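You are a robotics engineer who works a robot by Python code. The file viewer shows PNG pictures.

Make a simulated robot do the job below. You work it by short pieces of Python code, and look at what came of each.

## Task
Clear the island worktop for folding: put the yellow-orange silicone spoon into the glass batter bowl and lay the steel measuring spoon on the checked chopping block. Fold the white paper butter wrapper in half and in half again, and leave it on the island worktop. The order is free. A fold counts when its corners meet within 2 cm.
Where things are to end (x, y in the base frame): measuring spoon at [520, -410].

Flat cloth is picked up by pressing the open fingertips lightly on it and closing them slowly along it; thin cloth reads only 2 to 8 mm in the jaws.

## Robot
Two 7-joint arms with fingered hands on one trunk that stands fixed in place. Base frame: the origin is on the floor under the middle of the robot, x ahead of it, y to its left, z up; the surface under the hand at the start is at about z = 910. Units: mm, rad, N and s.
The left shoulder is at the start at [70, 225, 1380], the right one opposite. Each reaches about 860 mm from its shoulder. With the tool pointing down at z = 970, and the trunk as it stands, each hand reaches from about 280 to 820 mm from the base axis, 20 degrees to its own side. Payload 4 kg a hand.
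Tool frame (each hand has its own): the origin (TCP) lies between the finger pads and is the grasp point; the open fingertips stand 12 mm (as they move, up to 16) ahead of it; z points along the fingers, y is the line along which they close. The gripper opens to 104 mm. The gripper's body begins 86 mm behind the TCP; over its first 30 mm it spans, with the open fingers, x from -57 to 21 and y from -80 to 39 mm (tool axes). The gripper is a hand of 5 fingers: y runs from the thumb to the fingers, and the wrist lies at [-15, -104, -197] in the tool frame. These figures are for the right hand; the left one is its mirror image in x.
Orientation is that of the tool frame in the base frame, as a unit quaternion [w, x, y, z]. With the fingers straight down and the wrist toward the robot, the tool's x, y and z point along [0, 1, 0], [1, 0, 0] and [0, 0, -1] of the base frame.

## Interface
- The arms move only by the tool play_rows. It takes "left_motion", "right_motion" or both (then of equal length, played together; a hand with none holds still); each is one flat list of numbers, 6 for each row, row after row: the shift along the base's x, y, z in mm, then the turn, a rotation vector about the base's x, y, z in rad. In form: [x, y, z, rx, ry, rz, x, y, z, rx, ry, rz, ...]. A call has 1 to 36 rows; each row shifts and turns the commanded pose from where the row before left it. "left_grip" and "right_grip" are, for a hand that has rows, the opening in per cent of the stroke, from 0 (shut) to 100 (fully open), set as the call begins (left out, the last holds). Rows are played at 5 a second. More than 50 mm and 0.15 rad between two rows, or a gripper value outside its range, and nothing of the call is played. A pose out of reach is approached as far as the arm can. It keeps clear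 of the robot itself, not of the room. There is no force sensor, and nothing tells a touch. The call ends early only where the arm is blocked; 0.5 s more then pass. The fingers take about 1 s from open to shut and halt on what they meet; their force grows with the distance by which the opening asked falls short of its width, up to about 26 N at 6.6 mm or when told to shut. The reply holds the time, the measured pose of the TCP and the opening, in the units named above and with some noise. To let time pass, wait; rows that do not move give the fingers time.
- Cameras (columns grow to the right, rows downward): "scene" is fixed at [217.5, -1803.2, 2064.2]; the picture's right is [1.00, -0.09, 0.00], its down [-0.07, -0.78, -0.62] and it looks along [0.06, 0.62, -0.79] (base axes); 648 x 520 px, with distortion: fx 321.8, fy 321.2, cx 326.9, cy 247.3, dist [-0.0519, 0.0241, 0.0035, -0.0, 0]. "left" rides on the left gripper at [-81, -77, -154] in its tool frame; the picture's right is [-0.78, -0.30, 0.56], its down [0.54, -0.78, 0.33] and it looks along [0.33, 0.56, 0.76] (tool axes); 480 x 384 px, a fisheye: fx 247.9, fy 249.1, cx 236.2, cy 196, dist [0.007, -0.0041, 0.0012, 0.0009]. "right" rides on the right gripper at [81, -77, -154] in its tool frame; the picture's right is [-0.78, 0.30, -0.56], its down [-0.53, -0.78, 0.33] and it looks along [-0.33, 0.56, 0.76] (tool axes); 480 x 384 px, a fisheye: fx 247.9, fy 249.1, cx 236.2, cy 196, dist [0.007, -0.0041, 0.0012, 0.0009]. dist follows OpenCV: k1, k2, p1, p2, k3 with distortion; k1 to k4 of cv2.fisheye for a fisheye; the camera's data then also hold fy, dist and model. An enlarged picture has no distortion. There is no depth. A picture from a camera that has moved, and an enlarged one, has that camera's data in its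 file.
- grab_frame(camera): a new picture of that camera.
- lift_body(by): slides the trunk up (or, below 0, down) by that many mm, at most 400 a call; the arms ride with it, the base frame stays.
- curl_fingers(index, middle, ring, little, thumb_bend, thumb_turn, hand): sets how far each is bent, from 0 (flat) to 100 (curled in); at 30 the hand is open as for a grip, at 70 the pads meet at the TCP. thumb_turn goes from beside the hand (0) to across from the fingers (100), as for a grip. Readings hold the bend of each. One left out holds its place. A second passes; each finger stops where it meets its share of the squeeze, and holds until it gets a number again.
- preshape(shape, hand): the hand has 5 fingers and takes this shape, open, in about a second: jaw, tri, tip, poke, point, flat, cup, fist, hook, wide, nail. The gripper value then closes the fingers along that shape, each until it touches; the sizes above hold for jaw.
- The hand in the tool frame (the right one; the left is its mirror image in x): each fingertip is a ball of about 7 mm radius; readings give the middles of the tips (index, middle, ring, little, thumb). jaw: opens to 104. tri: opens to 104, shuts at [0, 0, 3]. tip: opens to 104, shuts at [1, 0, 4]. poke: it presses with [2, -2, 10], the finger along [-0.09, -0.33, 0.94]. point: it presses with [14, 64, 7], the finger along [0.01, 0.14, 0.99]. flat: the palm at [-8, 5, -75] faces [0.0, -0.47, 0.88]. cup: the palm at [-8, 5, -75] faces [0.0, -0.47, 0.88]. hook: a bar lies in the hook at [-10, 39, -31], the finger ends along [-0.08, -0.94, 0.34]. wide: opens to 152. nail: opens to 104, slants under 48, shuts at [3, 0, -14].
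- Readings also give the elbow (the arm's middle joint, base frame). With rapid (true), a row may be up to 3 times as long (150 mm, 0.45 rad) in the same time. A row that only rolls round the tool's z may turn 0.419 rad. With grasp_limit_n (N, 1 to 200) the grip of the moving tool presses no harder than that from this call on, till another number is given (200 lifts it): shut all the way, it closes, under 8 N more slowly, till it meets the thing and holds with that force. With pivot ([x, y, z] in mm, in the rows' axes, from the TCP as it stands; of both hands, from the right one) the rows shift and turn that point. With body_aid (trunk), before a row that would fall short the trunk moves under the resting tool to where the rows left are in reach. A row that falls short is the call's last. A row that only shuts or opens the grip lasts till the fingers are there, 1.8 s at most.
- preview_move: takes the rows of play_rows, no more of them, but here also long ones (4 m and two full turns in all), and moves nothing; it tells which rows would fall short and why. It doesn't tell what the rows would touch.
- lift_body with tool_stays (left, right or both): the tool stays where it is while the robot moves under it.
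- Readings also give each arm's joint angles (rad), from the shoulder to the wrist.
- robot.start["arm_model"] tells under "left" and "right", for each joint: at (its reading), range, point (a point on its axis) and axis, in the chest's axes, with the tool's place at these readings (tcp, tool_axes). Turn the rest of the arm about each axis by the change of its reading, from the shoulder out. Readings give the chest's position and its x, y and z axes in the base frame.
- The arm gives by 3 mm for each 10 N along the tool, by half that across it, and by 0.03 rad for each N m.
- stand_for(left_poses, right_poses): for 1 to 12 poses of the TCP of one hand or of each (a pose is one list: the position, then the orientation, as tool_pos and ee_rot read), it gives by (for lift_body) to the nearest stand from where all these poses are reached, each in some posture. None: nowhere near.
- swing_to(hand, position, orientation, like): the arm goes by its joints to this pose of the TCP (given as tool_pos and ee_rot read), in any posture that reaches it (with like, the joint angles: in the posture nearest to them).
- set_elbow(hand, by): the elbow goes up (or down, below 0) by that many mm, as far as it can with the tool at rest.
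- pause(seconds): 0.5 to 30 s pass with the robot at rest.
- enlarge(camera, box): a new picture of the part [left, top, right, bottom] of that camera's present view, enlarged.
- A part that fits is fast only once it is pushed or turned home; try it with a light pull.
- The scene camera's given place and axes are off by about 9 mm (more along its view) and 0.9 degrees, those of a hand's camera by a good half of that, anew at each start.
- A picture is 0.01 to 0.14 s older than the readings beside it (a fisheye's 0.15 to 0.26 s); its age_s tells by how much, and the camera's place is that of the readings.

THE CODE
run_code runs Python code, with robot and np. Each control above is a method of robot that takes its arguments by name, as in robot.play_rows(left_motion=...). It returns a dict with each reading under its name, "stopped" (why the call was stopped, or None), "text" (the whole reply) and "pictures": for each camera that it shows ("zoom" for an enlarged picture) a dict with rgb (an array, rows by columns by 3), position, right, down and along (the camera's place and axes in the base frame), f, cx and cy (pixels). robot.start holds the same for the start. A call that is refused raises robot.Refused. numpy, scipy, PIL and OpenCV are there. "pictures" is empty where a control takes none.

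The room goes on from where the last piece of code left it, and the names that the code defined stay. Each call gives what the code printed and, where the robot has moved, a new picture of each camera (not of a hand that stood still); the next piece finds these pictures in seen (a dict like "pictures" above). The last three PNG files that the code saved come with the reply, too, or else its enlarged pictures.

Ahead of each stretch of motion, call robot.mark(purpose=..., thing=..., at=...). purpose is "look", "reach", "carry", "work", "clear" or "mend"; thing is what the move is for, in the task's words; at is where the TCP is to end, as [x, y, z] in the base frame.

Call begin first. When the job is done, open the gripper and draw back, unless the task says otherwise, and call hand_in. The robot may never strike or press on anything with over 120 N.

Request:
begin()

```text
The code runs in /workdir/runs/start0.
time: 0.0
left_tool_pos: [503.2, -29.2, 1401.6]
left_ee_rot: [0.0, 0.707, 0.707, 0.0]
left_gripper_width: 103.7
left_shape: jaw
left_bend: [30.0, 30.0, 30.0, 30.0, 30.0, 97.0]
left_fingertips: [[-6.0, 57.6, 3.0], [10.7, 59.0, 3.8], [27.9, 59.6, -0.8], [42.8, 56.2, -19.5], [-0.3, -58.9, 1.4]]
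left_joint angles: [2.128, 0.257, -1.536, 1.665, 1.487, -1.592, 1.407]
left_elbow: [345.2, 287.0, 1553.5]
right_tool_pos: [311.8, -353.5, 1359.9]
right_ee_rot: [0.001, 0.707, 0.707, 0.0]
right_gripper_width: 103.4
right_shape: jaw
right_bend: [30.0, 30.0, 30.0, 30.0, 30.0, 97.0]
right_fingertips: [[5.8, 58.6, 2.5], [-11.1, 59.2, 4.2], [-28.5, 58.8, 1.3], [-42.5, 57.2, -18.9], [-0.9, -59.7, 2.2]]
right_joint angles: [0.422, 1.312, 0.606, 2.414, -1.461, 2.007, -2.381]
right_elbow: [113.5, -549.7, 1319.6]
trunk travel left (down, up): [-875.0, 65.0]
chest position: [0.2, -0.6, 1379.1]
chest axes: [[1.0, -0.0002, -0.0002], [0.0002, 1.0, 0.0002], [0.0002, -0.0002, 1.0]]
at 0 s; pictures: scene, right, left
```

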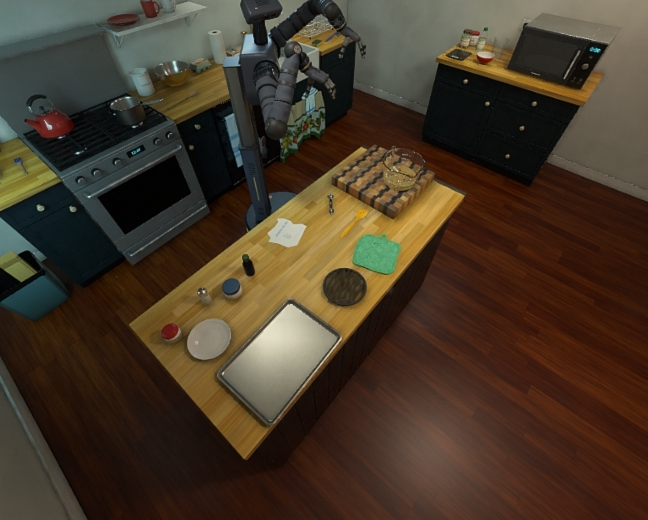

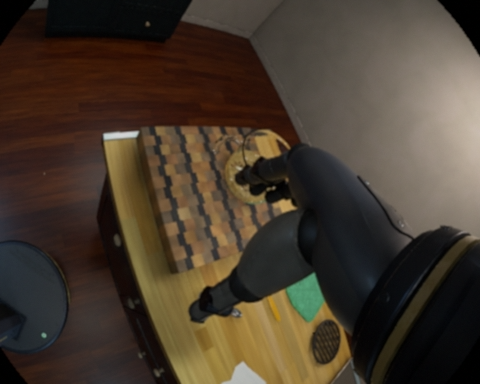

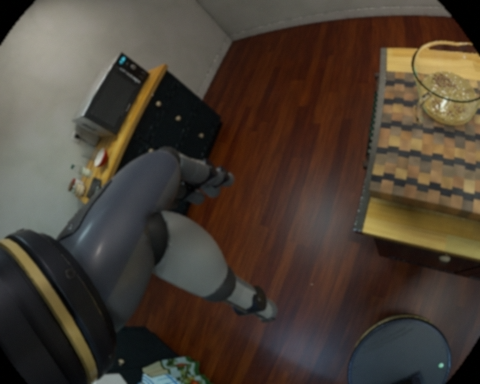

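```python
print(robot.start.keys())
for k,v in robot.start['pictures'].items():
    print(k,{a:b for a,b in v.items() if a!='rgb'})
print(robot.start['arm_model'])
r=robot.enlarge(camera='scene',box=[250,130,470,305])
print(r['text'])
print({a:b for a,b in r['pictures']['zoom'].items() if a!='rgb'})
z0=r['pictures']['zoom']
```

```text
dict_keys(['stopped', 'text', 'time', 'left_tool_pos', 'left_ee_rot', 'left_gripper_width', 'left_shape', 'left_bend', 'left_fingertips', 'left_joint angles', 'left_elbow', 'right_tool_pos', 'right_ee_rot', 'right_gripper_width', 'right_shape', 'right_bend', 'right_fingertips', 'right_joint angles', 'right_elbow', 'trunk travel left (down, up)', 'chest position', 'chest axes', 'pictures', 'arm_model'])
scene {'position': array([  217.5, -1803.2,  2064.2]), 'right': array([ 0.9957, -0.0926,  0.    ]), 'down': array([-0.0727, -0.7818, -0.6193]), 'along': array([ 0.0573,  0.6167, -0.7851]), 'f': 321.8, 'cx': 326.9, 'cy': 247.3, 'fy': 321.2, 'dist': array([-0.0519,  0.0241,  0.0035, -0.    ,  0.    ]), 'model': 'radial', 'age_s': 0.057}
right {'position': array([ 234.9, -272.4, 1514.1]), 'right': array([ 0.2956, -0.7766,  0.5563]), 'down': array([-0.7767, -0.5344, -0.3334]), 'along': array([ 0.5562, -0.3336, -0.7612]), 'f': 247.9, 'cx': 236.2, 'cy': 196.0, 'fy': 249.1, 'dist': array([ 0.007 , -0.0041,  0.0012,  0.0009]), 'model': 'fisheye', 'age_s': 0.194}
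left {'position': array([ 425.9, -111.2, 1554.7]), 'right': array([-0.2955, -0.7758, -0.5574]), 'down': array([-0.7767,  0.5348, -0.3327]), 'along': array([ 0.5563,  0.3347, -0.7607]), 'f': 247.9, 'cx': 236.2, 'cy': 196.0, 'fy': 249.1, 'dist': array([ 0.007 , -0.0041,  0.0012,  0.0009]), 'model': 'fisheye', 'age_s': 0.188}
{'left': {'at': [2.12825, 0.25656, -1.53572, 1.66557, 1.48702, -1.59122, 1.40674], 'range': [[-1.15192, 2.96706], [-0.40143, 2.56563], [-2.56563, 2.56563], [0.03491, 2.51327], [-2.86234, 2.86234], [-2.00713, 2.00713], [-3.00197, 3.00197]], 'point': [[69.8, 155.2, 0.1], [69.8, 225.2, 0.0], [151.0, 250.4, 50.7], [344.6, 289.6, 172.2], [373.0, 195.0, 194.1], [397.8, -12.9, 218.3], [431.0, -12.9, 174.4]], 'axis': [[0.0, -1.0, 0.0002], [-0.5292, 0.0001, 0.8485], [-0.8208, -0.2538, -0.5118], [0.5364, -0.0341, -0.8433], [-0.118, 0.9863, -0.1149], [-0.7878, -0.1634, -0.5938], [-0.602, 0.0003, 0.7985]], 'slides': [False, False, False, False, False, False, False], 'tcp': [502.3, -28.0, 21.1], 'tool_axes': [[0.0001, 1.0, -0.0002], [1.0, -0.0001, 0.0002], [0.0002, -0.0002, -1.0]]}, 'right': {'at': [0.42324, 1.31266, 0.60615, 2.41327, -1.46102, 2.00695, -2.38098], 'range': [[-1.15192, 2.96706], [-0.40143, 2.56563], [-2.56563, 2.56563], [0.03491, 2.51327], [-2.86234, 2.86234], [-2.00713, 2.00713], [-3.00197, 3.00197]], 'point': [[69.8, -154.8, 0.1], [69.8, -224.8, 0.1], [80.2, -320.5, -22.9], [114.8, -546.8, -59.8], [150.8, -499.8, 22.3], [207.7, -368.1, 176.7], [240.8, -368.1, 132.8]], 'axis': [[0.0, -1.0, 0.0002], [-0.9117, -0.0001, -0.4108], [0.1048, -0.9669, -0.2325], [-0.8459, -0.2096, 0.4904], [0.2699, 0.6249, 0.7326], [-0.5499, 0.7246, -0.4154], [0.6025, -0.0004, -0.7982]], 'slides': [False, False, False, False, False, False, False], 'tcp': [312.3, -353.2, -20.4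], 'tool_axes': [[0.0004, 1.0, -0.0002], [1.0, -0.0004, 0.0008], [0.0008, -0.0002, -1.0]]}}
2.90 times; it has an f, cx and cy of its own
{'position': array([  217.5, -1803.2,  2064.2]), 'right': array([ 0.9957, -0.0926,  0.    ]), 'down': array([-0.0727, -0.7818, -0.6193]), 'along': array([ 0.0573,  0.6167, -0.7851]), 'f': 932.9, 'cx': 225.6, 'cy': 349.5, 'age_s': 0.057}
at 0 s; pictures: 002_zoom.png
```

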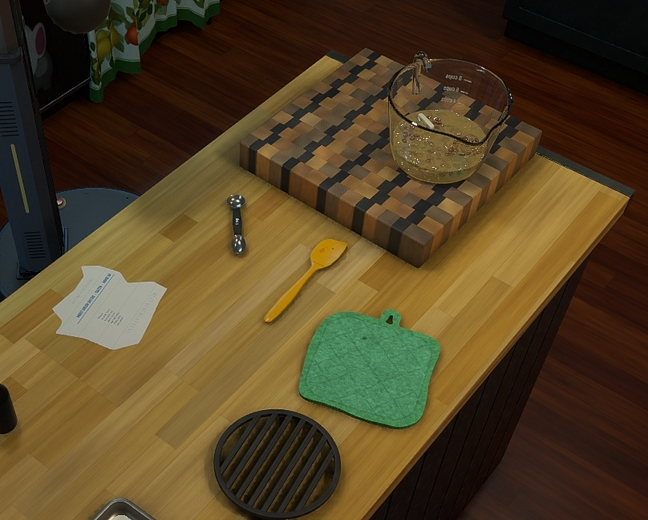

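```python
import cv2
from PIL import Image
Z={}
def zoom(cam,box,name):
    r=robot.enlarge(camera=cam,box=box)
    z=r['pictures']['zoom']; Z[name]=z
    Image.fromarray(z['rgb']).save(name+'.png')
    print(name,z['rgb'].shape,z['f'],z['cx'],z['cy'])
    return z
zoom('scene',[255,205,320,257],'paper')
zoom('scene',[310,185,380,241],'spoons')
zoom('scene',[360,135,445,203],'bowl')
```

```text
paper (520, 648, 3) 3190.8 716.2 422.8
spoons (520, 648, 3) 2960.7 156.4 577.4
bowl (520, 648, 3) 2391.9 -244.7 850.5
at 0 s; pictures: paper.png, spoons.png, bowl.png
```

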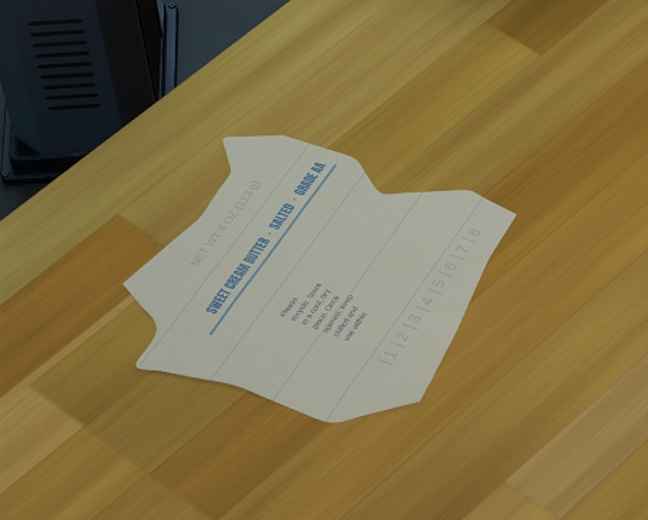

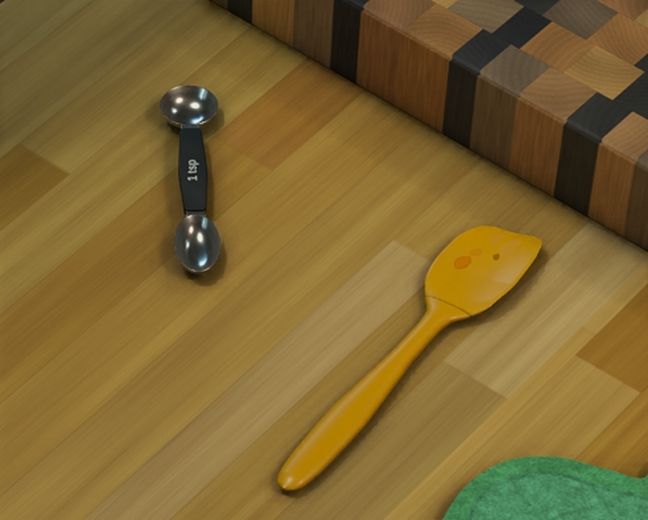

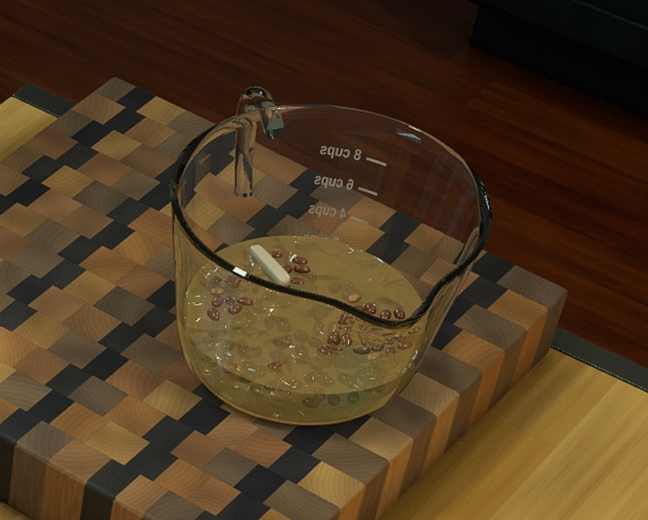

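```python
from scipy.spatial.transform import Rotation as Rot
np.set_printoptions(precision=1,suppress=True)
def ray(c,u,v):
    f=c['f']; fy=c.get('fy',f)
    if 'model' in c and c['model']=='fisheye':
        K=np.array([[f,0,c['cx']],[0,fy,c['cy']],[0,0,1]])
        xd=(u-c['cx'])/f; yd=(v-c['cy'])/fy; td=np.hypot(xd,yd); k=c['dist']; t=td
        for _ in range(20): t=td/(1+k[0]*t**2+k[1]*t**4+k[2]*t**6+k[3]*t**8)
        s=np.sin(t)/max(td,1e-9)
        d=np.array([xd*s,yd*s,np.cos(t)])
    elif 'model' in c and c.get('dist') is not None and c['model']=='radial':
        K=np.array([[f,0,c['cx']],[0,fy,c['cy']],[0,0,1]])
        p=cv2.undistortPoints(np.array([[[u,v]]],float),K,np.array(c['dist'],float))[0,0]
        d=np.array([p[0],p[1],1])
    else:
        d=np.array([(u-c['cx'])/f,(v-c['cy'])/fy,1])
    d=d[0]*np.array(c['right'])+d[1]*np.array(c['down'])+d[2]*np.array(c['along'])
    return d/np.linalg.norm(d)
def hit(c,u,v,z=910):
    d=ray(c,u,v); p=np.array(c['position'],float)
    return p+d*(z-p[2])/d[2]
def proj(c,P):
    P=np.array(P,float)-c['position']
    x,y,z=P@c['right'],P@c['down'],P@c['along']
    f=c['f']; fy=c.get('fy',f)
    if c.get('model')=='fisheye':
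        r=np.hypot(x,y); t=np.arctan2(r,z); k=c['dist']
        td=t*(1+k[0]*t**2+k[1]*t**4+k[2]*t**6+k[3]*t**8)
        return np.array([c['cx']+f*td*x/r,c['cy']+fy*td*y/r])
    x/=z;y/=z
    if c.get('model')=='radial':
        k1,k2,p1,p2,k3=c['dist']; r2=x*x+y*y; s=1+k1*r2+k2*r2**2+k3*r2**3
        x,y=x*s+2*p1*x*y+p2*(r2+2*x*x), y*s+p1*(r2+2*y*y)+2*p2*x*y
    return np.array([c['cx']+f*x,c['cy']+fy*y])
def tri(obs):
    A=np.zeros((3,3));b=np.zeros(3)
    for c,u,v in obs:
        d=ray(c,u,v);M=np.eye(3)-np.outer(d,d);A+=M;b+=M@c['position']
    P=np.linalg.solve(A,b)
    res=[np.linalg.norm(np.cross(ray(c,u,v),P-c['position'])) for c,u,v in obs]
    return P,np.round(res,1)
for n,pts in {'paper':[(224,138),(285,136),(358,160),(380,193),(470,190),(516,213),(420,402),(332,422),(138,367),(157,330),(123,284)],'spoons':[(188,105),(193,170),(198,243),(285,485),(440,315),(490,270),(540,240),(360,405)]}.items():
    for p in pts: print(n,p,hit(Z[n],*p,915))
for p in [(240,165),(419,267),(333,53),(633,195),(0,307)]: print(p,hit(z0,*p))
for p in [(240,141),(366,48),(542,130),(420,240)]: print(p,[hit(z0,*p,z) for z in (950,960,970)])
S=robot.start['pictures']
for p in [(130,325),(246,459),(465,196),(361,146)]: print(hit(S['scene'],*p))
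zoom('right',[110,100,330,276],'r_block')
zoom('right',[180,260,340,384],'r_spoon')
zoom('left',[330,30,480,230],'l_block')
```

```text
paper (224, 138) [  76.1 -699.8  915. ]
paper (285, 136) [ 106.1 -701.2  915. ]
paper (358, 160) [ 141.6 -720.7  915. ]
paper (380, 193) [ 151.7 -743.6  915. ]
paper (470, 190) [ 195.4 -745.7  915. ]
paper (516, 213) [ 216.9 -762.8  915. ]
paper (420, 402) [ 166.5 -875.7  915. ]
paper (332, 422) [ 125.9 -883.7  915. ]
paper (138, 367) [  36.6 -842.7  915. ]
paper (157, 330) [  45.1 -820.9  915. ]
paper (123, 284) [  28.6 -790.8  915. ]
spoons (188, 105) [ 350.7 -563.3  915. ]
spoons (193, 170) [ 348.2 -615.8  915. ]
spoons (198, 243) [ 345.3 -672.4  915. ]
spoons (285, 485) [ 371.8 -847.1  915. ]
spoons (440, 315) [ 467.9 -737.6  915. ]
spoons (490, 270) [ 499.8 -707.2  915. ]
spoons (540, 240) [ 530.5 -687.3  915. ]
spoons (360, 405) [ 417. -797.  915.]
(240, 165) [ 369.1 -462.2  910. ]
(419, 267) [ 644.4 -749.7  910. ]
(333, 53) [ 600.2 -126.6  910. ]
(633, 195) [1070.1 -609.8  910. ]
(0, 307) [ -57.3 -774.3  910. ]
(240, 141) [array([ 370.7, -442.1,  950. ]), array([ 369.3, -454.3,  960. ]), array([ 367.9, -466.5,  970. ])]
(366, 48) [array([ 656.8, -173.8,  950. ]), array([ 652.9, -188.4,  960. ]), array([ 648.9, -203. ,  970. ])]
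(542, 130) [array([ 935.6, -462.7,  950. ]), array([ 929.2, -474.7,  960. ]), array([ 922.7, -486.8,  970. ])]
(420, 240) [array([ 645. , -725.3,  950. ]), array([ 641.1, -735. ,  960. ]), array([ 637.3, -744.7,  970. ])]
[ -497.4 -1207.6   910. ]
[  -18.9 -1689.2   910. ]
[1062.5 -617.3  910. ]
[ 584.1 -123.7  910. ]
r_block (480, 480, 3) 475.9 280.4 259.1
r_spoon (480, 480, 3) 564.0 162.1 -120.8
l_block (480, 480, 3) 204.0 42.4 437.2
at 0 s; pictures: r_block.png, r_spoon.png, l_block.png
```

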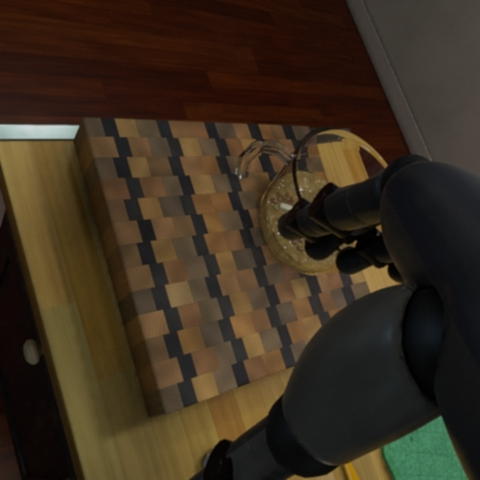

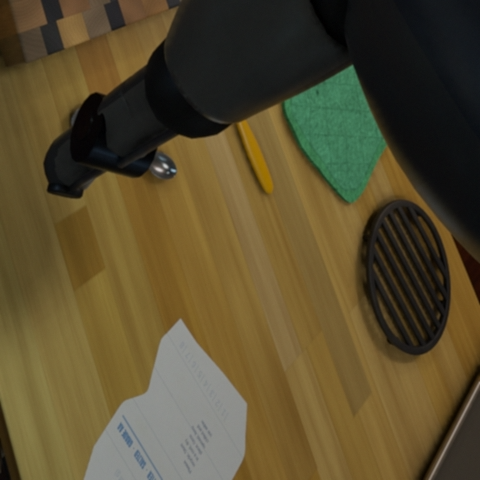

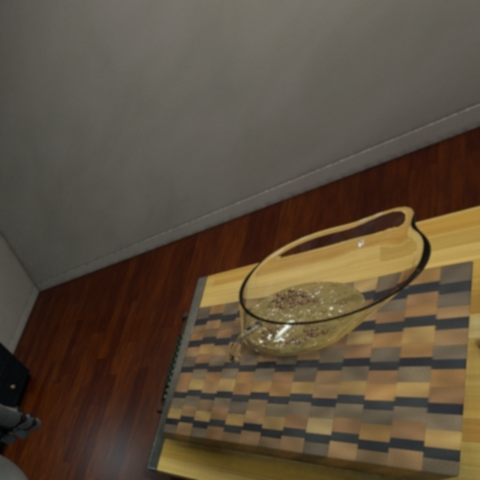

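```python
def projN(c,P):
    P=np.asarray(P,float)-c['position']
    x,y,z=P@c['right'],P@c['down'],P@c['along']
    f=c['f']; fy=c.get('fy',f)
    if c.get('model')=='fisheye':
        r=np.hypot(x,y)+1e-9; t=np.arctan2(r,z); k=c['dist']
        td=t*(1+k[0]*t**2+k[1]*t**4+k[2]*t**6+k[3]*t**8)
        return c['cx']+f*td*x/r,c['cy']+fy*td*y/r
    x=x/z;y=y/z
    if c.get('model')=='radial':
        k1,k2,p1,p2,k3=c['dist']; r2=x*x+y*y; s=1+k1*r2+k2*r2**2+k3*r2**3
        x,y=x*s+2*p1*x*y+p2*(r2+2*x*x), y*s+p1*(r2+2*y*y)+2*p2*x*y
    return c['cx']+f*x,c['cy']+fy*y
def top(c,ctr,half,z=910,s=3,grid=20,name=None):
    # picture: right = +x, up = +y
    n=int(2*half*s)
    xs=ctr[0]-half+(np.arange(n)+.5)/s; ys=ctr[1]+half-(np.arange(n)+.5)/s
    X,Y=np.meshgrid(xs,ys); P=np.stack([X,Y,np.full_like(X,z)],-1)
    u,v=projN(c,P)
    im=cv2.remap(np.ascontiguousarray(c['rgb']),u.astype('f4'),v.astype('f4'),cv2.INTER_CUBIC)
    if grid:
        ov=im.copy()
        for x in range(int(np.ceil((ctr[0]-half)/grid)*grid),int(ctr[0]+half),grid):
            px=int((x-ctr[0]+half)*s); cv2.line(ov,(px,0),(px,n),(0,255,255),1); cv2.putText(im,str(x),(px+1,10),0,0.35,(255,255,255),1); cv2.putText(ov,str(x),(px+1,10),0,0.35,(255,255,255),1)
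        for y in range(int(np.ceil((ctr[1]-half)/grid)*grid),int(ctr[1]+half),grid):
            py=int((ctr[1]+half-y)*s); cv2.line(ov,(0,py),(n,py),(0,255,255),1); cv2.putText(im,str(y),(1,py-2),0,0.35,(255,255,255),1); cv2.putText(ov,str(y),(1,py-2),0,0.35,(255,255,255),1)
        im=cv2.addWeighted(im,0.75,ov,0.25,0)
    if name: Image.fromarray(im).save(name+'.png')
    return im
top(Z['paper'],(120,-790),130,911,name='t1')
zoom('right',[200,320,300,384],'r_paper')
top(Z['r_paper'],(120,-790),130,911,name='t2')
top(z0,(450,-600),400,911,s=1.2,grid=50,name='t3');
```

```text
r_paper (480, 480, 3) 938.1 171.2 -467.3
at 0 s; pictures: r_paper.png, t2.png, t3.png
```

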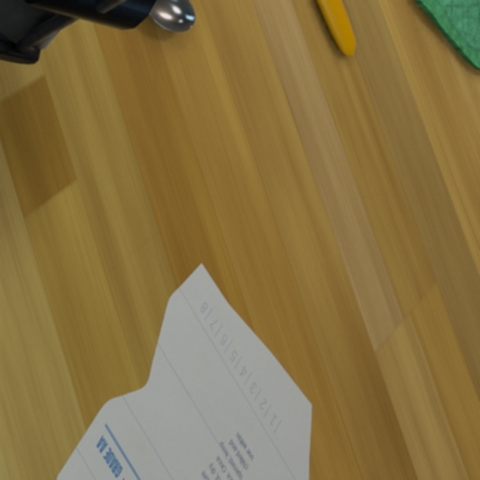

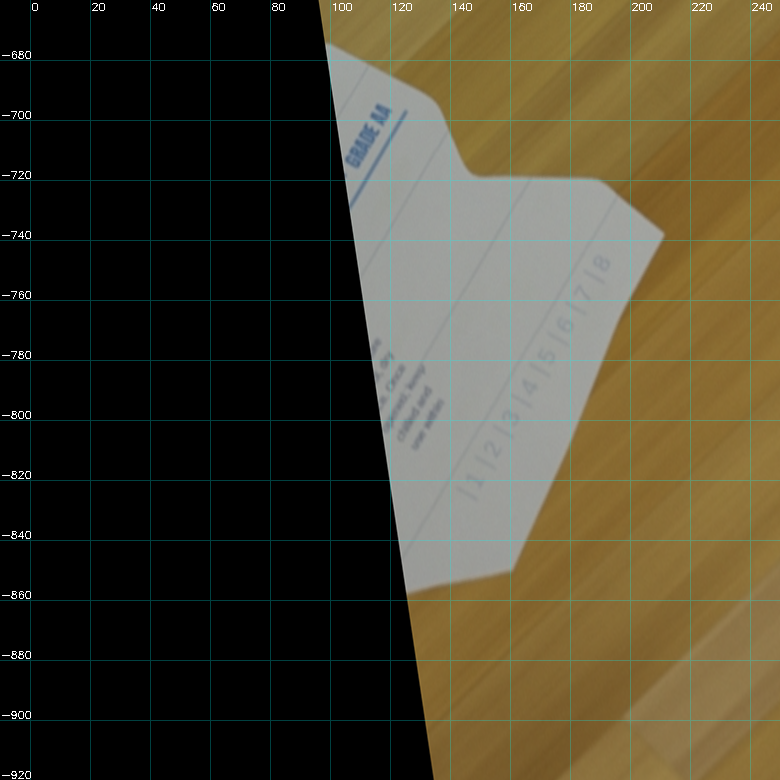

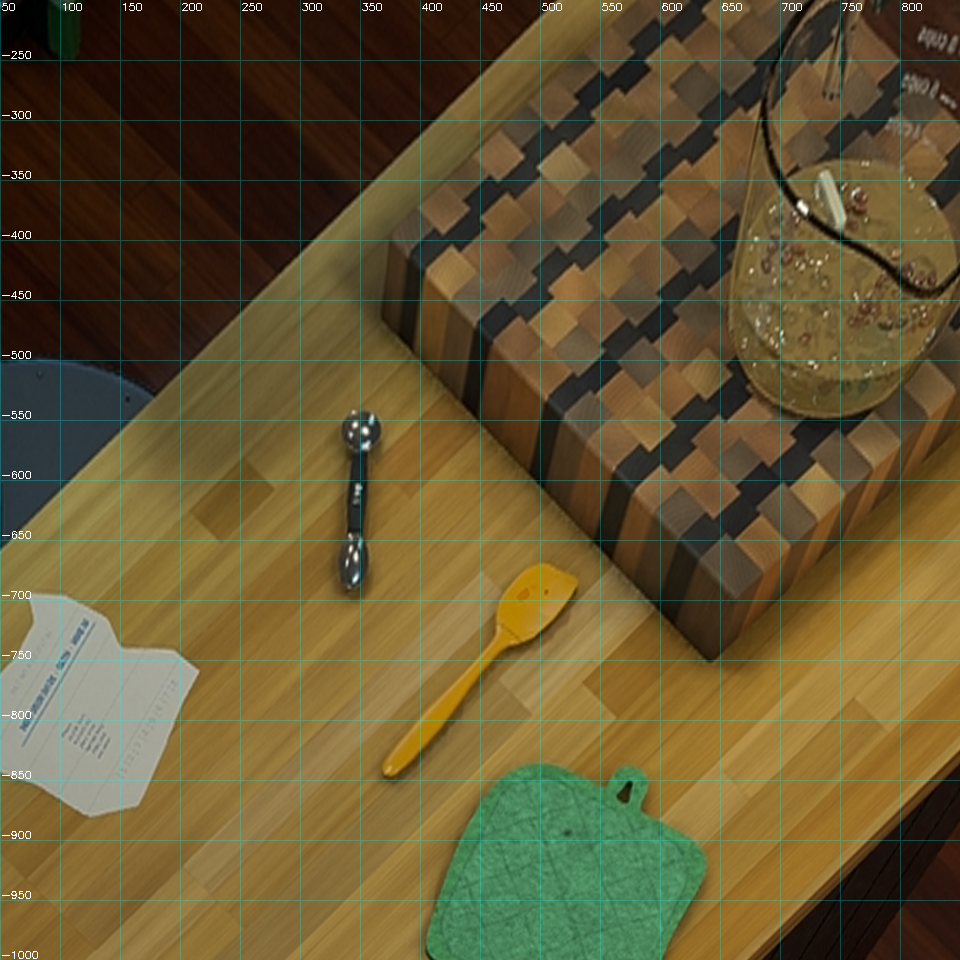

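View /workdir/runs/start0/t1.png

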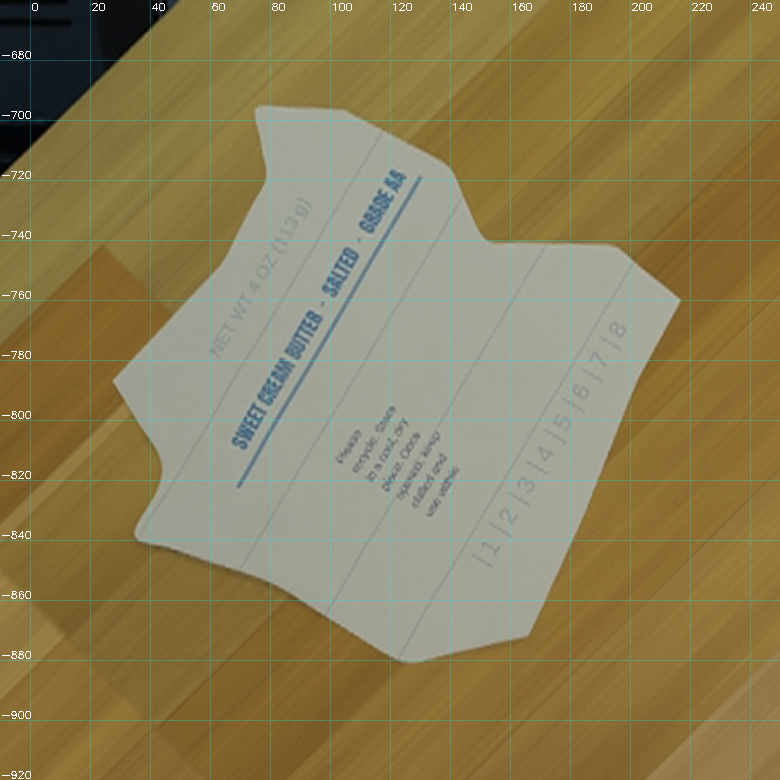

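```python
from scipy.spatial.transform import Slerp
def R_of(q): return Rot.from_quat([q[1],q[2],q[3],q[0]])
def q_of(R): x,y,z,w=R.as_quat(); return [float(w),float(x),float(y),float(z)]
R0=Rot.from_matrix(np.array([[0,1,0],[1,0,0],[0,0,-1.]]).T)
def ori(yaw_deg,tx=0,ty=0):
    # yaw: direction of tool y in the base xy-plane; then turns about the tool's own x and y (deg)
    return Rot.from_euler('z',yaw_deg,degrees=True)*R0*Rot.from_euler('x',tx,degrees=True)*Rot.from_euler('y',ty,degrees=True)
cmd={'right':[np.array(robot.start['right_tool_pos'],float),R0],'left':[np.array(robot.start['left_tool_pos'],float),R0]}
last=robot.start
def seg(p0,Ra,p1,Rb,step=40,astep=0.12,n=None,ease=False):
    p0=np.array(p0,float);p1=np.array(p1,float)
    rv=(Rb*Ra.inv()).as_rotvec()
    if n is None: n=max(1,int(np.ceil(max(np.linalg.norm(p1-p0)/step,np.linalg.norm(rv)/astep))))
    out=[]
    for i in range(1,n+1):
        t=i/n
        if ease: t=0.5*t+0.5*(3*t*t-2*t**3)
        out.append((p0+(p1-p0)*t,Rot.from_rotvec(rv*t)*Ra))
    return out
def rows_of(poses,hand='right',start=None):
    p,R=start or cmd[hand]; rows=[]
    for p1,R1 in poses:
        rows+=list(np.array(p1)-p)+list((R1*R.inv()).as_rotvec()); p,R=np.array(p1,float),R1
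    return [float(x) for x in rows]
def path(wps,hand='right',start=None,**kw):
    p,R=start or cmd[hand]; out=[]
    for w in wps:
        k=dict(kw); 
        if len(w)>2: k.update(w[2])
        R1=w[1] if w[1] is not None else R
        out+=seg(p,R,w[0],R1,**k); p,R=np.array(w[0],float),R1
    return out
def show(r,hand='right'):
    p=np.array(r[hand+'_tool_pos']);R=R_of(r[hand+'_ee_rot'])
    print('t',r['time'],'stopped',r['stopped'],'pos',p,'err',p-cmd[hand][0],'rot err(deg)',np.degrees((R*cmd[hand][1].inv()).as_rotvec()),'w',r[hand+'_gripper_width'])
    print(' bend',r[hand+'_bend'],'joints',r[hand+'_joint angles'],'elbow',r[hand+'_elbow'],'chest',r['chest position'])
    print(' tips',[list(map(float,np.round(p+R.apply(t),1))) for t in r[hand+'_fingertips']])
log=[]
def play(poses,hand='right',grip=None,quiet=False,**kw):
    global last
    a={hand+'_motion':rows_of(poses,hand)}
    if grip is not None: a[hand+'_grip']=grip
    r=robot.play_rows(**a,**kw)
    cmd[hand]=[np.array(poses[-1][0],float),poses[-1][1]]
    last=r; log.append(r)
    if not quiet: show(r,hand)
    if r['stopped']: print('STOPPED',r['text'])
    return r
def prev(poses,hand='right',start=None):
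    r=robot.preview_move(**{hand+'_motion':rows_of(poses,hand,start)})
    print(r['text']); return r
prev([((345,-595,1080),ori(0)),((345,-595,925),ori(0)),((345,-595,1040),ori(0)),((520,-410,1040),ori(0)),((520,-410,980),ori(0)),((400,-790,1050),ori(-42)),((400,-790,925),ori(-42,0,0))])
for yaw in (-180,-150,-120,-90,-60,-30,0,30,60):
    try:
        r=robot.stand_for(right_poses=[[120,-770,920]+q_of(ori(yaw))]); print(yaw,r['text'])
    except Exception as e: print(yaw,e)
# triangulate block corner & bowl
print(tri([(z0,240,141),(Z['r_block'],165,413)]), tri([(z0,366,48),(Z['r_block'],84,118)]))
```

```text
right hand would fall short: row 1, 2, 3, 4, 5, 7 (row 1: joint 1, 7 at its end (1 is at the shoulder); short by 172.0 mm and 0.0 rad; another posture of the arm reaches the last pose; with body_aid the robot looks for a place from which the rows are in reach)
right fingertips at the last pose, as now bent (base frame): [[448.0, -824.0, 922.0], [437.0, -838.0, 921.0], [426.0, -850.0, 925.0], [414.0, -860.0, 944.0], [357.0, -750.0, 922.0]]
-180 by: -200.0
-150 by: -200.0
-120 by: -100.0
-90 by: 0.0
-60 by: -100.0
-30 by: -200.0
0 by: -200.0
30 by: None
60 by: None
(array([ 367.4, -449.5,  955.4]), array([2.6, 2.6])) (array([ 654. , -180.7,  953.7]), array([1.3, 1.3]))
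at 0 s; pictures: scene
```

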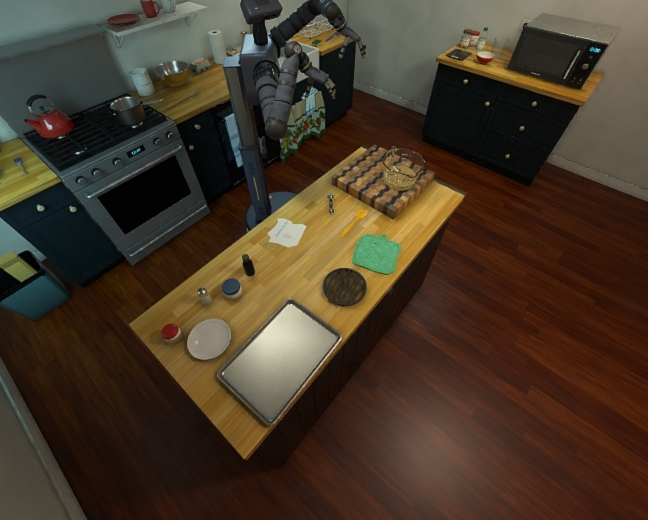

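```python
from scipy.optimize import least_squares
AM=robot.start['arm_model']
def rotm(a,t):
    K=np.array([[0,-a[2],a[1]],[a[2],0,-a[0]],[-a[1],a[0],0]]); return np.eye(3)+np.sin(t)*K+(1-np.cos(t))*K@K
def fk(q,hand='right',chest=1379.1,pts=False):
    m=AM[hand]; R=np.eye(3); t=np.zeros(3); P=[]
    for i in range(7):
        a=np.array(m['axis'][i]); a=a/np.linalg.norm(a); p=np.array(m['point'][i])
        P.append(R@p+t+[0,0,chest])
        Ri=rotm(a,q[i]-m['at'][i]); ti=p-Ri@p
        t=R@ti+t; R=R@Ri
    pos=R@np.array(m['tcp'])+t+[0,0,chest]; Rt=R@np.array(m['tool_axes']).T
    return (pos,Rt,np.array(P)) if pts else (pos,Rt)
def ik(p,R,q0,hand='right',chest=1379.1,w=0.5,qref=None):
    rg=np.array(AM[hand]['range']); Rm=R.as_matrix()
    qref=np.array(q0) if qref is None else np.array(qref)
    def f(q):
        a,b=fk(q,hand,chest)
        return np.r_[a-p,200*Rot.from_matrix(b@Rm.T).as_rotvec(),w*(q-qref)]
    s=least_squares(f,np.clip(q0,rg[:,0]+1e-3,rg[:,1]-1e-3),bounds=(rg[:,0],rg[:,1]),max_nfev=60)
    return s.x,np.linalg.norm(s.fun[:6])
def allik(p,R,hand='right',chest=1379.1,n=14,seed=0):
    rg=np.array(AM[hand]['range']); rs=np.random.RandomState(seed); out=[]
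    mid=rg.mean(1)
    for i in range(n):
        q,e=ik(np.array(p,float),R,rs.uniform(rg[:,0],rg[:,1]),hand,chest,w=1.0,qref=mid)
        if e<2 and not any(np.abs(q-o).max()<0.3 for o in out): out.append(q)
    return out
np.set_printoptions(precision=2,suppress=True)
for ch in (1379,1280,1200):
  for p,y in (((345,-595,925),0),((400,-790,925),-42),((120,-770,920),-90),((120,-770,920),-30)):
    for q in allik(p,ori(y),chest=ch): print(ch,p,y,q,'elbow',fk(q,chest=ch,pts=True)[2][3].round())
```

```text
1379 (345, -595, 925) 0 [ 2.63  2.37 -2.57  1.51 -1.9   0.88  2.55] elbow [ -29. -463. 1172.]
1379 (345, -595, 925) 0 [1.26 0.39 2.2  1.51 2.43 1.43 0.89] elbow [ 351. -365. 1277.]
1379 (345, -595, 925) 0 [-0.11  1.64 -0.93  1.51 -2.35 -0.15 -2.31] elbow [  82. -555. 1384.]
1379 (345, -595, 925) 0 [-0.45  0.7   0.63  1.51  1.18 -0.97 -0.63] elbow [ -22. -446. 1151.]
1379 (345, -595, 925) 0 [ 0.01  0.33  1.03  1.51  0.71 -1.44 -0.99] elbow [  82. -347. 1072.]
1379 (345, -595, 925) 0 [ 0.    1.63 -1.03  1.51  0.74  0.15  0.87] elbow [  80. -555. 1383.]
1379 (400, -790, 925) -42 [ 0.25  0.86  0.5   0.67  0.72 -0.8  -0.26] elbow [ 137. -482. 1182.]
1379 (400, -790, 925) -42 [1.19 0.79 2.42 0.67 2.02 0.65 1.86] elbow [ 272. -468. 1282.]
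1379 (400, -790, 925) -42 [ 1.13  1.24 -2.29  0.67 -0.09  0.23  2.51] elbow [ 173. -532. 1316.]
1379 (120, -770, 920) -90 [-0.1   0.37  1.38  1.41  0.03 -1.12  0.23] elbow [  44. -363. 1080.]
1379 (120, -770, 920) -90 [ 0.09  1.71 -1.53  1.41 -2.85  0.36 -0.35] elbow [  68. -554. 1405.]
1379 (120, -770, 920) -90 [1.54 1.03 2.51 1.41 2.59 0.47 1.3 ] elbow [ 229. -514. 1358.]
1379 (120, -770, 920) -90 [-1.15  0.94  0.67  1.41 -2.55  0.75 -1.66] elbow [ -92. -499. 1290.]
1379 (120, -770, 920) -90 [ 2.97  1.43  1.82  1.41  0.24 -0.35  2.9 ] elbow [  80. -554. 1406.]
1379 (120, -770, 920) -90 [ 0.4   1.71 -1.79  1.41  0.36 -0.38  2.67] elbow [  55. -554. 1403.]
1379 (120, -770, 920) -30 [2.71 1.54 1.81 1.07 1.44 0.73 0.9 ] elbow [  70. -555. 1369.]
1379 (120, -770, 920) -30 [ 1.87  2.11 -2.57  1.07 -0.46  0.42  1.89] elbow [ -78. -514. 1316.]
1379 (120, -770, 920) -30 [0.91 1.03 2.57 1.07 2.34 1.29 1.11] elbow [ 186. -514. 1268.]
1379 (120, -770, 920) -30 [-0.42  1.6  -1.34  1.07 -1.7  -0.73 -2.24] elbow [  70. -555. 1369.]
1379 (120, -770, 920) -30 [-0.44  0.6   1.33  1.07  1.07 -1.13 -0.94] elbow [ -37. -426. 1140.]
1280 (345, -595, 925) 0 [ 0.03  1.92 -1.04  1.71  0.68  0.18  1.08] elbow [  77. -541. 1377.]
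1280 (345, -595, 925) 0 [1.57 0.39 2.07 1.71 2.19 1.47 0.85] elbow [ 368. -368. 1270.]
1280 (345, -595, 925) 0 [-0.09  1.95 -0.98  1.71 -2.25 -0.22 -2.25] elbow [  90. -538. 1384.]
1280 (345, -595, 925) 0 [-0.38  0.68  0.85  1.71  1.09 -1.31 -0.53] elbow [ -10. -443. 1045.]
1280 (345, -595, 925) 0 [-0.03  0.45  1.01  1.71  0.8  -1.63 -0.76] elbow [  71. -385.  991.]
1280 (400, -790, 925) -42 [ 0.18  0.89  0.66  0.98  0.61 -1.1  -0.15] elbow [ 121. -489. 1088.]
1280 (400, -790, 925) -42 [ 0.26  1.51 -0.76  0.98 -1.49  0.49 -2.91] elbow [  93. -553. 1251.]
1280 (400, -790, 925) -42 [1.78 0.87 2.45 0.98 1.58 0.54 1.72] elbow [ 271. -486. 1308.]
1280 (400, -790, 925) -42 [-1.15  2.08 -0.43  0.98 -2.13 -0.31 -1.27] elbow [ 218. -517. 1326.]
1280 (400, -790, 925) -42 [-1.09  2.01 -0.34  0.98  0.71  0.26  2.05] elbow [ 199. -526. 1326.]
1280 (120, -770, 920) -90 [ 0.16  0.43  1.54  1.62 -0.13 -1.4  -0.04] elbow [ 116. -381.  992.]
1280 (120, -770, 920) -90 [ 0.53  2.   -1.73  1.62 -2.43  0.41 -0.96] elbow [   7. -533. 1381.]
1280 (120, -770, 920) -90 [ 2.97  1.14  1.77  1.62  0.21 -0.27  3.  ] elbow [  95. -533. 1398.]
1280 (120, -770, 920) -90 [-1.15  0.79  1.05  1.62 -2.47  1.05 -1.99] elbow [-128. -471. 1181.]
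1280 (120, -770, 920) -90 [2.06 0.96 2.08 1.62 2.39 0.46 1.35] elbow [ 228. -506. 1353.]
1280 (120, -770, 920) -90 [ 0.96  2.05 -1.92  1.62  0.81 -0.55  1.87] elbow [ -44. -527. 1352.]
1280 (120, -770, 920) -30 [2.69 1.26 1.66 1.3  1.53 0.87 0.93] elbow [ 107. -545. 1352.]
1280 (120, -770, 920) -30 [ 0.85  1.99 -2.09  1.3   0.61  0.45  1.31] elbow [ -27. -533. 1351.]
1280 (120, -770, 920) -30 [-0.3   1.87 -1.56  1.3  -1.68 -0.82 -2.2 ] elbow [  93. -546. 1356.]
1280 (120, -770, 920) -30 [-0.4   0.62  1.51  1.3   0.93 -1.42 -0.81] elbow [ -29. -433. 1043.]
1280 (120, -770, 920) -30 [-0.09  0.63  1.67  1.3   0.61 -1.61 -1.  ] elbow [  44. -435. 1026.]
1280 (120, -770, 920) -30 [ 0.54  1.93 -1.98  1.3   0.97  0.55  1.1 ] elbow [  11. -540. 1362.]
1200 (345, -595, 925) 0 [ 0.01  2.15 -1.02  1.8   0.61  0.28  1.27] elbow [  79. -510. 1368.]
1200 (345, -595, 925) 0 [1.76 0.36 1.91 1.8  2.02 1.52 0.89] elbow [ 368. -358. 1250.]
1200 (345, -595, 925) 0 [-0.23  0.71  0.97  1.8   1.06 -1.59 -0.48] elbow [  25. -452.  964.]
1200 (345, -595, 925) 0 [ 1.12  0.25  1.56  1.8  -0.52 -2.01 -1.79] elbow [ 352. -326. 1062.]
1200 (345, -595, 925) 0 [-0.1   2.19 -0.99  1.8  -2.29 -0.33 -2.06] elbow [  99. -503. 1377.]
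1200 (400, -790, 925) -42 [ 0.38  0.85  0.82  1.1   0.39 -1.36 -0.25] elbow [ 159. -483. 1015.]
1200 (400, -790, 925) -42 [-0.77  2.13 -0.65  1.1   0.61  0.32  2.19] elbow [ 196. -511. 1308.]
1200 (400, -790, 925) -42 [ 0.21  1.68 -0.69  1.1  -1.4   0.57 -2.89] elbow [  80. -554. 1227.]
1200 (400, -790, 925) -42 [2.01 0.78 2.22 1.1  1.5  0.63 1.82] elbow [ 278. -468. 1284.]
1200 (400, -790, 925) -42 [-0.94  2.25 -0.77  1.1  -2.01 -0.45 -1.23] elbow [ 236. -491. 1304.]
1200 (400, -790, 925) -42 [-0.51  1.39  0.51  1.1  -1.85  0.86 -2.91] elbow [  61. -551. 1148.]
1200 (120, -770, 920) -90 [ 0.46  0.55  1.59  1.71 -0.36 -1.55 -0.3 ] elbow [ 191. -413.  957.]
1200 (120, -770, 920) -90 [ 0.3   2.19 -1.54  1.71 -2.17  0.32 -1.13] elbow [  19. -505. 1369.]
1200 (120, -770, 920) -90 [-1.15  0.76  1.29  1.71 -2.4   1.26 -2.13] elbow [-134. -467. 1104.]
1200 (120, -770, 920) -90 [2.32 0.83 1.83 1.71 2.1  0.43 1.54] elbow [ 225. -482. 1337.]
1200 (120, -770, 920) -90 [ 0.96  2.22 -1.72  1.71  1.04 -0.68  1.55] elbow [ -81. -500. 1303.]
1200 (120, -770, 920) -30 [ 0.83  2.18 -1.87  1.4   0.1   0.46  1.75] elbow [ -63. -506. 1314.]
1200 (120, -770, 920) -30 [-0.23  0.72  1.66  1.4   0.74 -1.72 -0.81] elbow [  15. -457.  971.]
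1200 (120, -770, 920) -30 [ 0.54  0.82  1.83  1.4  -0.1  -1.91 -1.39] elbow [ 175. -479. 1017.]
1200 (120, -770, 920) -30 [-0.12  2.07 -1.69  1.4  -1.85 -0.82 -2.08] elbow [  85. -524. 1340.]
1200 (120, -770, 920) -30 [ 0.48  2.13 -1.82  1.4   0.7   0.54  1.34] elbow [  -8. -515. 1339.]
at 0 s; pictures: none, as the robot has not moved
```

```python
qs=np.array(robot.start['right_joint angles'])
for guess in ([0,1.1,0,1.6,0.9,-0.7,0],[0,1.4,-0.3,1.7,0.9,-0.5,0.3]):
    q1,e=ik(np.array([345,-597,1060.]),ori(0),guess); print(q1,e)
    for t in np.linspace(0,1,9):
        p,R,P=fk(qs+(q1-qs)*t,pts=True); print('  ',p.round(),R[:,2],P[3].round())
# bowl rim fit from scene + left + right pictures
rimS=[(172,198),(185,160),(215,126),(300,105),(370,113),(440,142),(480,180),(490,215),(470,258),(190,236),(230,270),(290,290)]
rimL=[(241,300),(250,275),(280,250),(320,231),(360,220),(260,318),(300,324),(350,313),(390,296),(420,270)]
rimR=[(296,160),(305,140),(330,130),(360,140),(383,162),(298,190)]
def fr(x):
    o=[]
    for c,pts in ((Z['bowl'],rimS),(Z['l_block'],rimL),(Z['r_block'],rimR)):
        for p in pts: o.append(np.linalg.norm(hit(c,*p,x[2])[:2]-x[:2])-x[3])
    return o
s=least_squares(fr,[730,-470,1100,95]);print(s.x,s.fun)
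print('spout',hit(Z['bowl'],410,322,s.x[2]),hit(Z['l_block'],408,208,s.x[2]))
```

```text
[ 0.8   1.92 -1.48  1.75  2.17 -0.3  -0.58] 0.01474407925848671
   [ 312. -353. 1358.] [-0. -0. -1.] [ 115. -547. 1319.]
   [ 280. -255. 1354.] [-0.38  0.4  -0.84] [ 111. -551. 1340.]
   [ 255. -189. 1411.] [-0.64  0.71 -0.29] [ 104. -553. 1360.]
   [ 303. -175. 1495.] [-0.44  0.8   0.41] [  94. -555. 1378.]
   [ 421. -230. 1529.] [0.21 0.58 0.78] [  81. -555. 1395.]
   [ 537. -346. 1463.] [0.83 0.11 0.55] [  65. -554. 1410.]
   [ 564. -481. 1317.] [ 0.93 -0.34 -0.12] [  47. -552. 1423.]
   [ 482. -576. 1161.] [ 0.51 -0.41 -0.76] [  27. -548. 1435.]
   [ 345. -597. 1060.] [-0. -0. -1.] [   4. -542. 1446.]
[-0.16  2.08 -0.96  1.75  0.98  0.3   0.9 ] 0.0040467164926905365
   [ 312. -353. 1358.] [-0. -0. -1.] [ 115. -547. 1319.]
   [ 299. -282. 1333.] [-0.33  0.42 -0.85] [ 103. -552. 1343.]
   [ 293. -227. 1336.] [-0.46  0.78 -0.42] [  93. -554. 1367.]
   [ 322. -199. 1346.] [-0.19  0.98  0.02] [  87. -555. 1393.]
   [ 384. -210. 1330.] [0.35 0.93 0.13] [  84. -553. 1419.]
   [ 444. -265. 1270.] [ 0.76  0.63 -0.16] [  85. -548. 1445.]
   [ 463. -357. 1183.] [ 0.74  0.25 -0.62] [  88. -542. 1471.]
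   [ 428. -474. 1103.] [ 0.38  0.02 -0.93] [  95. -533. 1497.]
   [ 345. -597. 1060.] [ 0. -0. -1.] [ 105. -521. 1521.]
[ 713.37 -531.79 1093.71  103.27] [-1.57 -5.14 -0.56  1.23  1.51  2.65  3.46  2.38  0.01 -1.21  0.21 -2.56
 -2.42 -4.19 -2.41  2.66  8.17 -1.83  1.71 -0.84  0.35 -0.63  4.26  2.14
 -1.9  -4.01 -6.72  5.24]
spout [ 735.34 -659.3  1093.71] [ 725.07 -662.23 1093.71]
at 0 s; pictures: none, as the robot has not moved
```

```python
def jac(q,hand='right',chest=1379.1):
    m=AM[hand]; R=np.eye(3); t=np.zeros(3); P=[];A=[]
    for i in range(7):
        a=np.array(m['axis'][i]); a=a/np.linalg.norm(a); p=np.array(m['point'][i])
        P.append(R@p+t+[0,0,chest]);A.append(R@a)
        Ri=rotm(a,q[i]-m['at'][i]); t=R@(p-Ri@p)+t; R=R@Ri
    pos=R@np.array(m['tcp'])+t+[0,0,chest]; Rt=R@np.array(m['tool_axes']).T
    J=np.array([np.r_[np.cross(A[i],pos-P[i])/200,A[i]] for i in range(7)]).T
    return pos,Rt,J
def ik(p,R,q0,hand='right',chest=1379.1,qref=None,it=150):
    rg=np.array(AM[hand]['range']); Rm=R.as_matrix(); q=np.array(q0,float)
    qref=np.array(q0) if qref is None else np.array(qref)
    for k in range(it):
        a,b,J=jac(q,hand,chest)
        e=np.r_[(np.array(p)-a)/200,Rot.from_matrix(Rm@b.T).as_rotvec()]
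        Ji=J.T@np.linalg.inv(J@J.T+1e-3*np.eye(6))
        dq=Ji@e
        if k<it-20: dq+=0.2*(np.eye(7)-np.linalg.pinv(J)@J)@(qref-q)
        dq*=min(1,0.2/(np.abs(dq).max()+1e-9))
        q=np.clip(q+dq,rg[:,0],rg[:,1])
    return q,200*np.linalg.norm(e)
QN=[0,1.0,0.2,1.5,0.9,-0.8,0]
q1,e=ik([345,-597,1060.],ori(0),QN); print(q1,e)
for t in np.linspace(0,1,9):
    p,R,P=fk(qs+(q1-qs)*t,pts=True); print('  ',p.round(),R[:,2],P[3].round())
for p,o in (((345,-597,920),ori(0)),((520,-410,975),ori(0)),((520,-410,975),ori(-20)),((390,-800,920),ori(-42)),((660,-560,1130),ori(-42,0,-50)),((660,-560,1130),ori(-42,0,50))):
    q,e=ik(p,o,QN);print(p,q,round(e,1),o.apply([1,0,0]))
```

```text
[-0.52  0.81  0.88  1.75  1.21 -1.25 -0.43] 2.60198240927818e-13
   [ 312. -353. 1358.] [-0. -0. -1.] [ 115. -547. 1319.]
   [ 315. -253. 1391.] [-0.11  0.6  -0.79] [ 113. -542. 1295.]
   [ 310. -213. 1488.] [-0.27  0.95 -0.17] [ 106. -535. 1272.]
   [ 336. -272. 1594.] [-0.22  0.78  0.59] [  94. -528. 1249.]
   [ 400. -413. 1629.] [0.07 0.16 0.99] [  77. -519. 1229.]
   [ 465. -569. 1547.] [ 0.41 -0.53  0.74] [  56. -509. 1212.]
   [ 486. -667. 1373.] [ 0.54 -0.84  0.01] [  31. -498. 1198.]
   [ 440. -670. 1184.] [ 0.36 -0.6  -0.71] [   2. -487. 1189.]
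   [ 345. -597. 1060.] [ 0.  0. -1.] [ -28. -474. 1185.]
(345, -597, 920) [-0.52  0.79  0.55  1.49  1.27 -0.85 -0.6 ] 0.0 [0. 1. 0.]
(520, -410, 975) [ 0.08  0.79 -0.08  1.71  0.7  -1.05  0.18] 0.0 [0. 1. 0.]
(520, -410, 975) [ 0.09  0.64 -0.03  1.77  0.35 -1.23  0.52] 0.0 [0.34 0.94 0.  ]
(390, -800, 920) [ 0.22  0.97  0.23  0.59  1.02 -0.69 -0.25] 0.0 [0.67 0.74 0.  ]
(660, -560, 1130) [ 1.26  0.36 -0.71  0.34 -0.25 -1.39  0.42] 0.0 [ 0.43  0.48 -0.77]
(660, -560, 1130) [ 0.56  0.76  0.2   1.05  1.1  -0.95  0.41] 0.0 [0.43 0.48 0.77]
at 0 s; pictures: none, as the robot has not moved
```

```python
q1,e=ik([345,-597,1050.],ori(0),[-0.3,1.3,0.1,1.7,1.3,-0.7,-0.3]); print(q1,e)
robot.mark(purpose='reach',thing='steel measuring spoon',at=[345,-597,925])
try:
    r=robot.swing_to(hand='right',position=[345,-597,1050],orientation=q_of(ori(0)),like=[float(x) for x in q1])
    cmd['right']=[np.array([345,-597,1050.]),ori(0)]; last=r; show(r); print(r['text'])
except robot.Refused as ex: print(ex)
```

```text
[-0.74  0.92  0.86  1.74  1.33 -1.04 -0.38] 3.626981503498994e-13
t 5.4 stopped None pos [ 345.5 -596.6 1049.9] err [ 0.5  0.4 -0.1] rot err(deg) [-0.08 -0.08 -0.08] w 104.0
 bend [30.0, 30.0, 30.0, 30.0, 30.0, 97.0] joints [-0.714, 0.904, 0.853, 1.742, 1.318, -1.058, -0.38] elbow [-44.4, -493.1, 1227.6] chest [0.1, -0.8, 1379.5]
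 tips [[404.1, -590.9, 1047.5], [404.7, -607.8, 1045.8], [405.7, -624.9, 1049.8], [402.6, -639.2, 1068.9], [285.8, -597.4, 1047.6]]
time: 5.4
left_tool_pos: [503.2, -29.3, 1401.4]
left_ee_rot: [0.0, 0.707, 0.707, 0.0]
left_gripper_width: 103.7
left_shape: jaw
left_bend: [30.0, 30.0, 30.0, 30.0, 30.0, 97.0]
left_fingertips: [[-6.0, 57.6, 3.0], [10.7, 59.0, 3.8], [27.9, 59.6, -0.8], [42.8, 56.2, -19.5], [-0.3, -58.9, 1.4]]
left_joint angles: [2.128, 0.257, -1.536, 1.667, 1.485, -1.59, 1.407]
left_elbow: [345.2, 287.0, 1553.5]
right_tool_pos: [345.5, -596.6, 1049.9]
right_ee_rot: [0.001, 0.708, 0.707, 0.0]
right_gripper_width: 104.0
right_shape: jaw
right_bend: [30.0, 30.0, 30.0, 30.0, 30.0, 97.0]
right_fingertips: [[5.8, 58.6, 2.5], [-11.1, 59.2, 4.2], [-28.2, 60.2, 0.2], [-42.5, 57.2, -18.9], [-0.9, -59.7, 2.2]]
right_joint angles: [-0.714, 0.904, 0.853, 1.742, 1.318, -1.058, -0.38]
right_elbow: [-44.4, -493.1, 1227.6]
trunk travel left (down, up): [-875.0, 65.0]
chest position: [0.1, -0.8, 1379.5]
chest axes: [[1.0, 0.0, -0.0001], [0.0, 1.0, 0.0003], [0.0001, -0.0003, 1.0]]
at 5 s; pictures: scene, right
```

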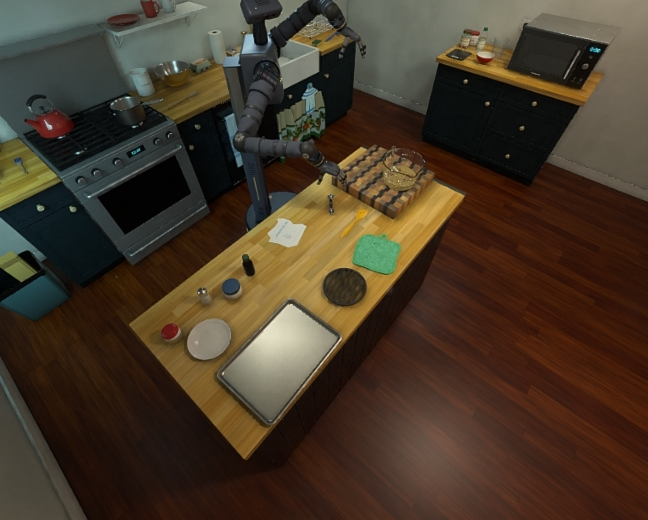

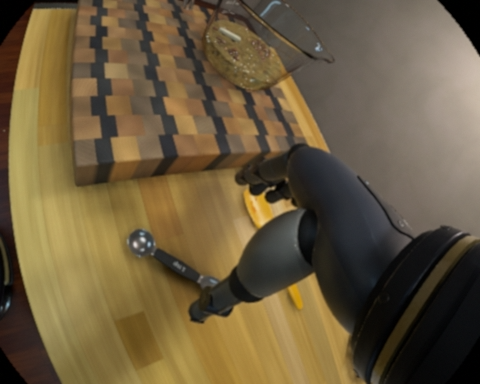

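```python
c1=seen['right']; C={'c1':c1}
zoom('right',[110,200,250,340],'ms1')
zoom('scene',[300,150,370,220],'hand1')
top(Z['ms1'],(345,-597),110,911,name='t1');
```

```text
ms1 (480, 480, 3) 677.6 434.6 -11.2
hand1 (520, 648, 3) 2357.0 264.3 720.2
at 5 s; pictures: ms1.png, hand1.png, t1.png
```

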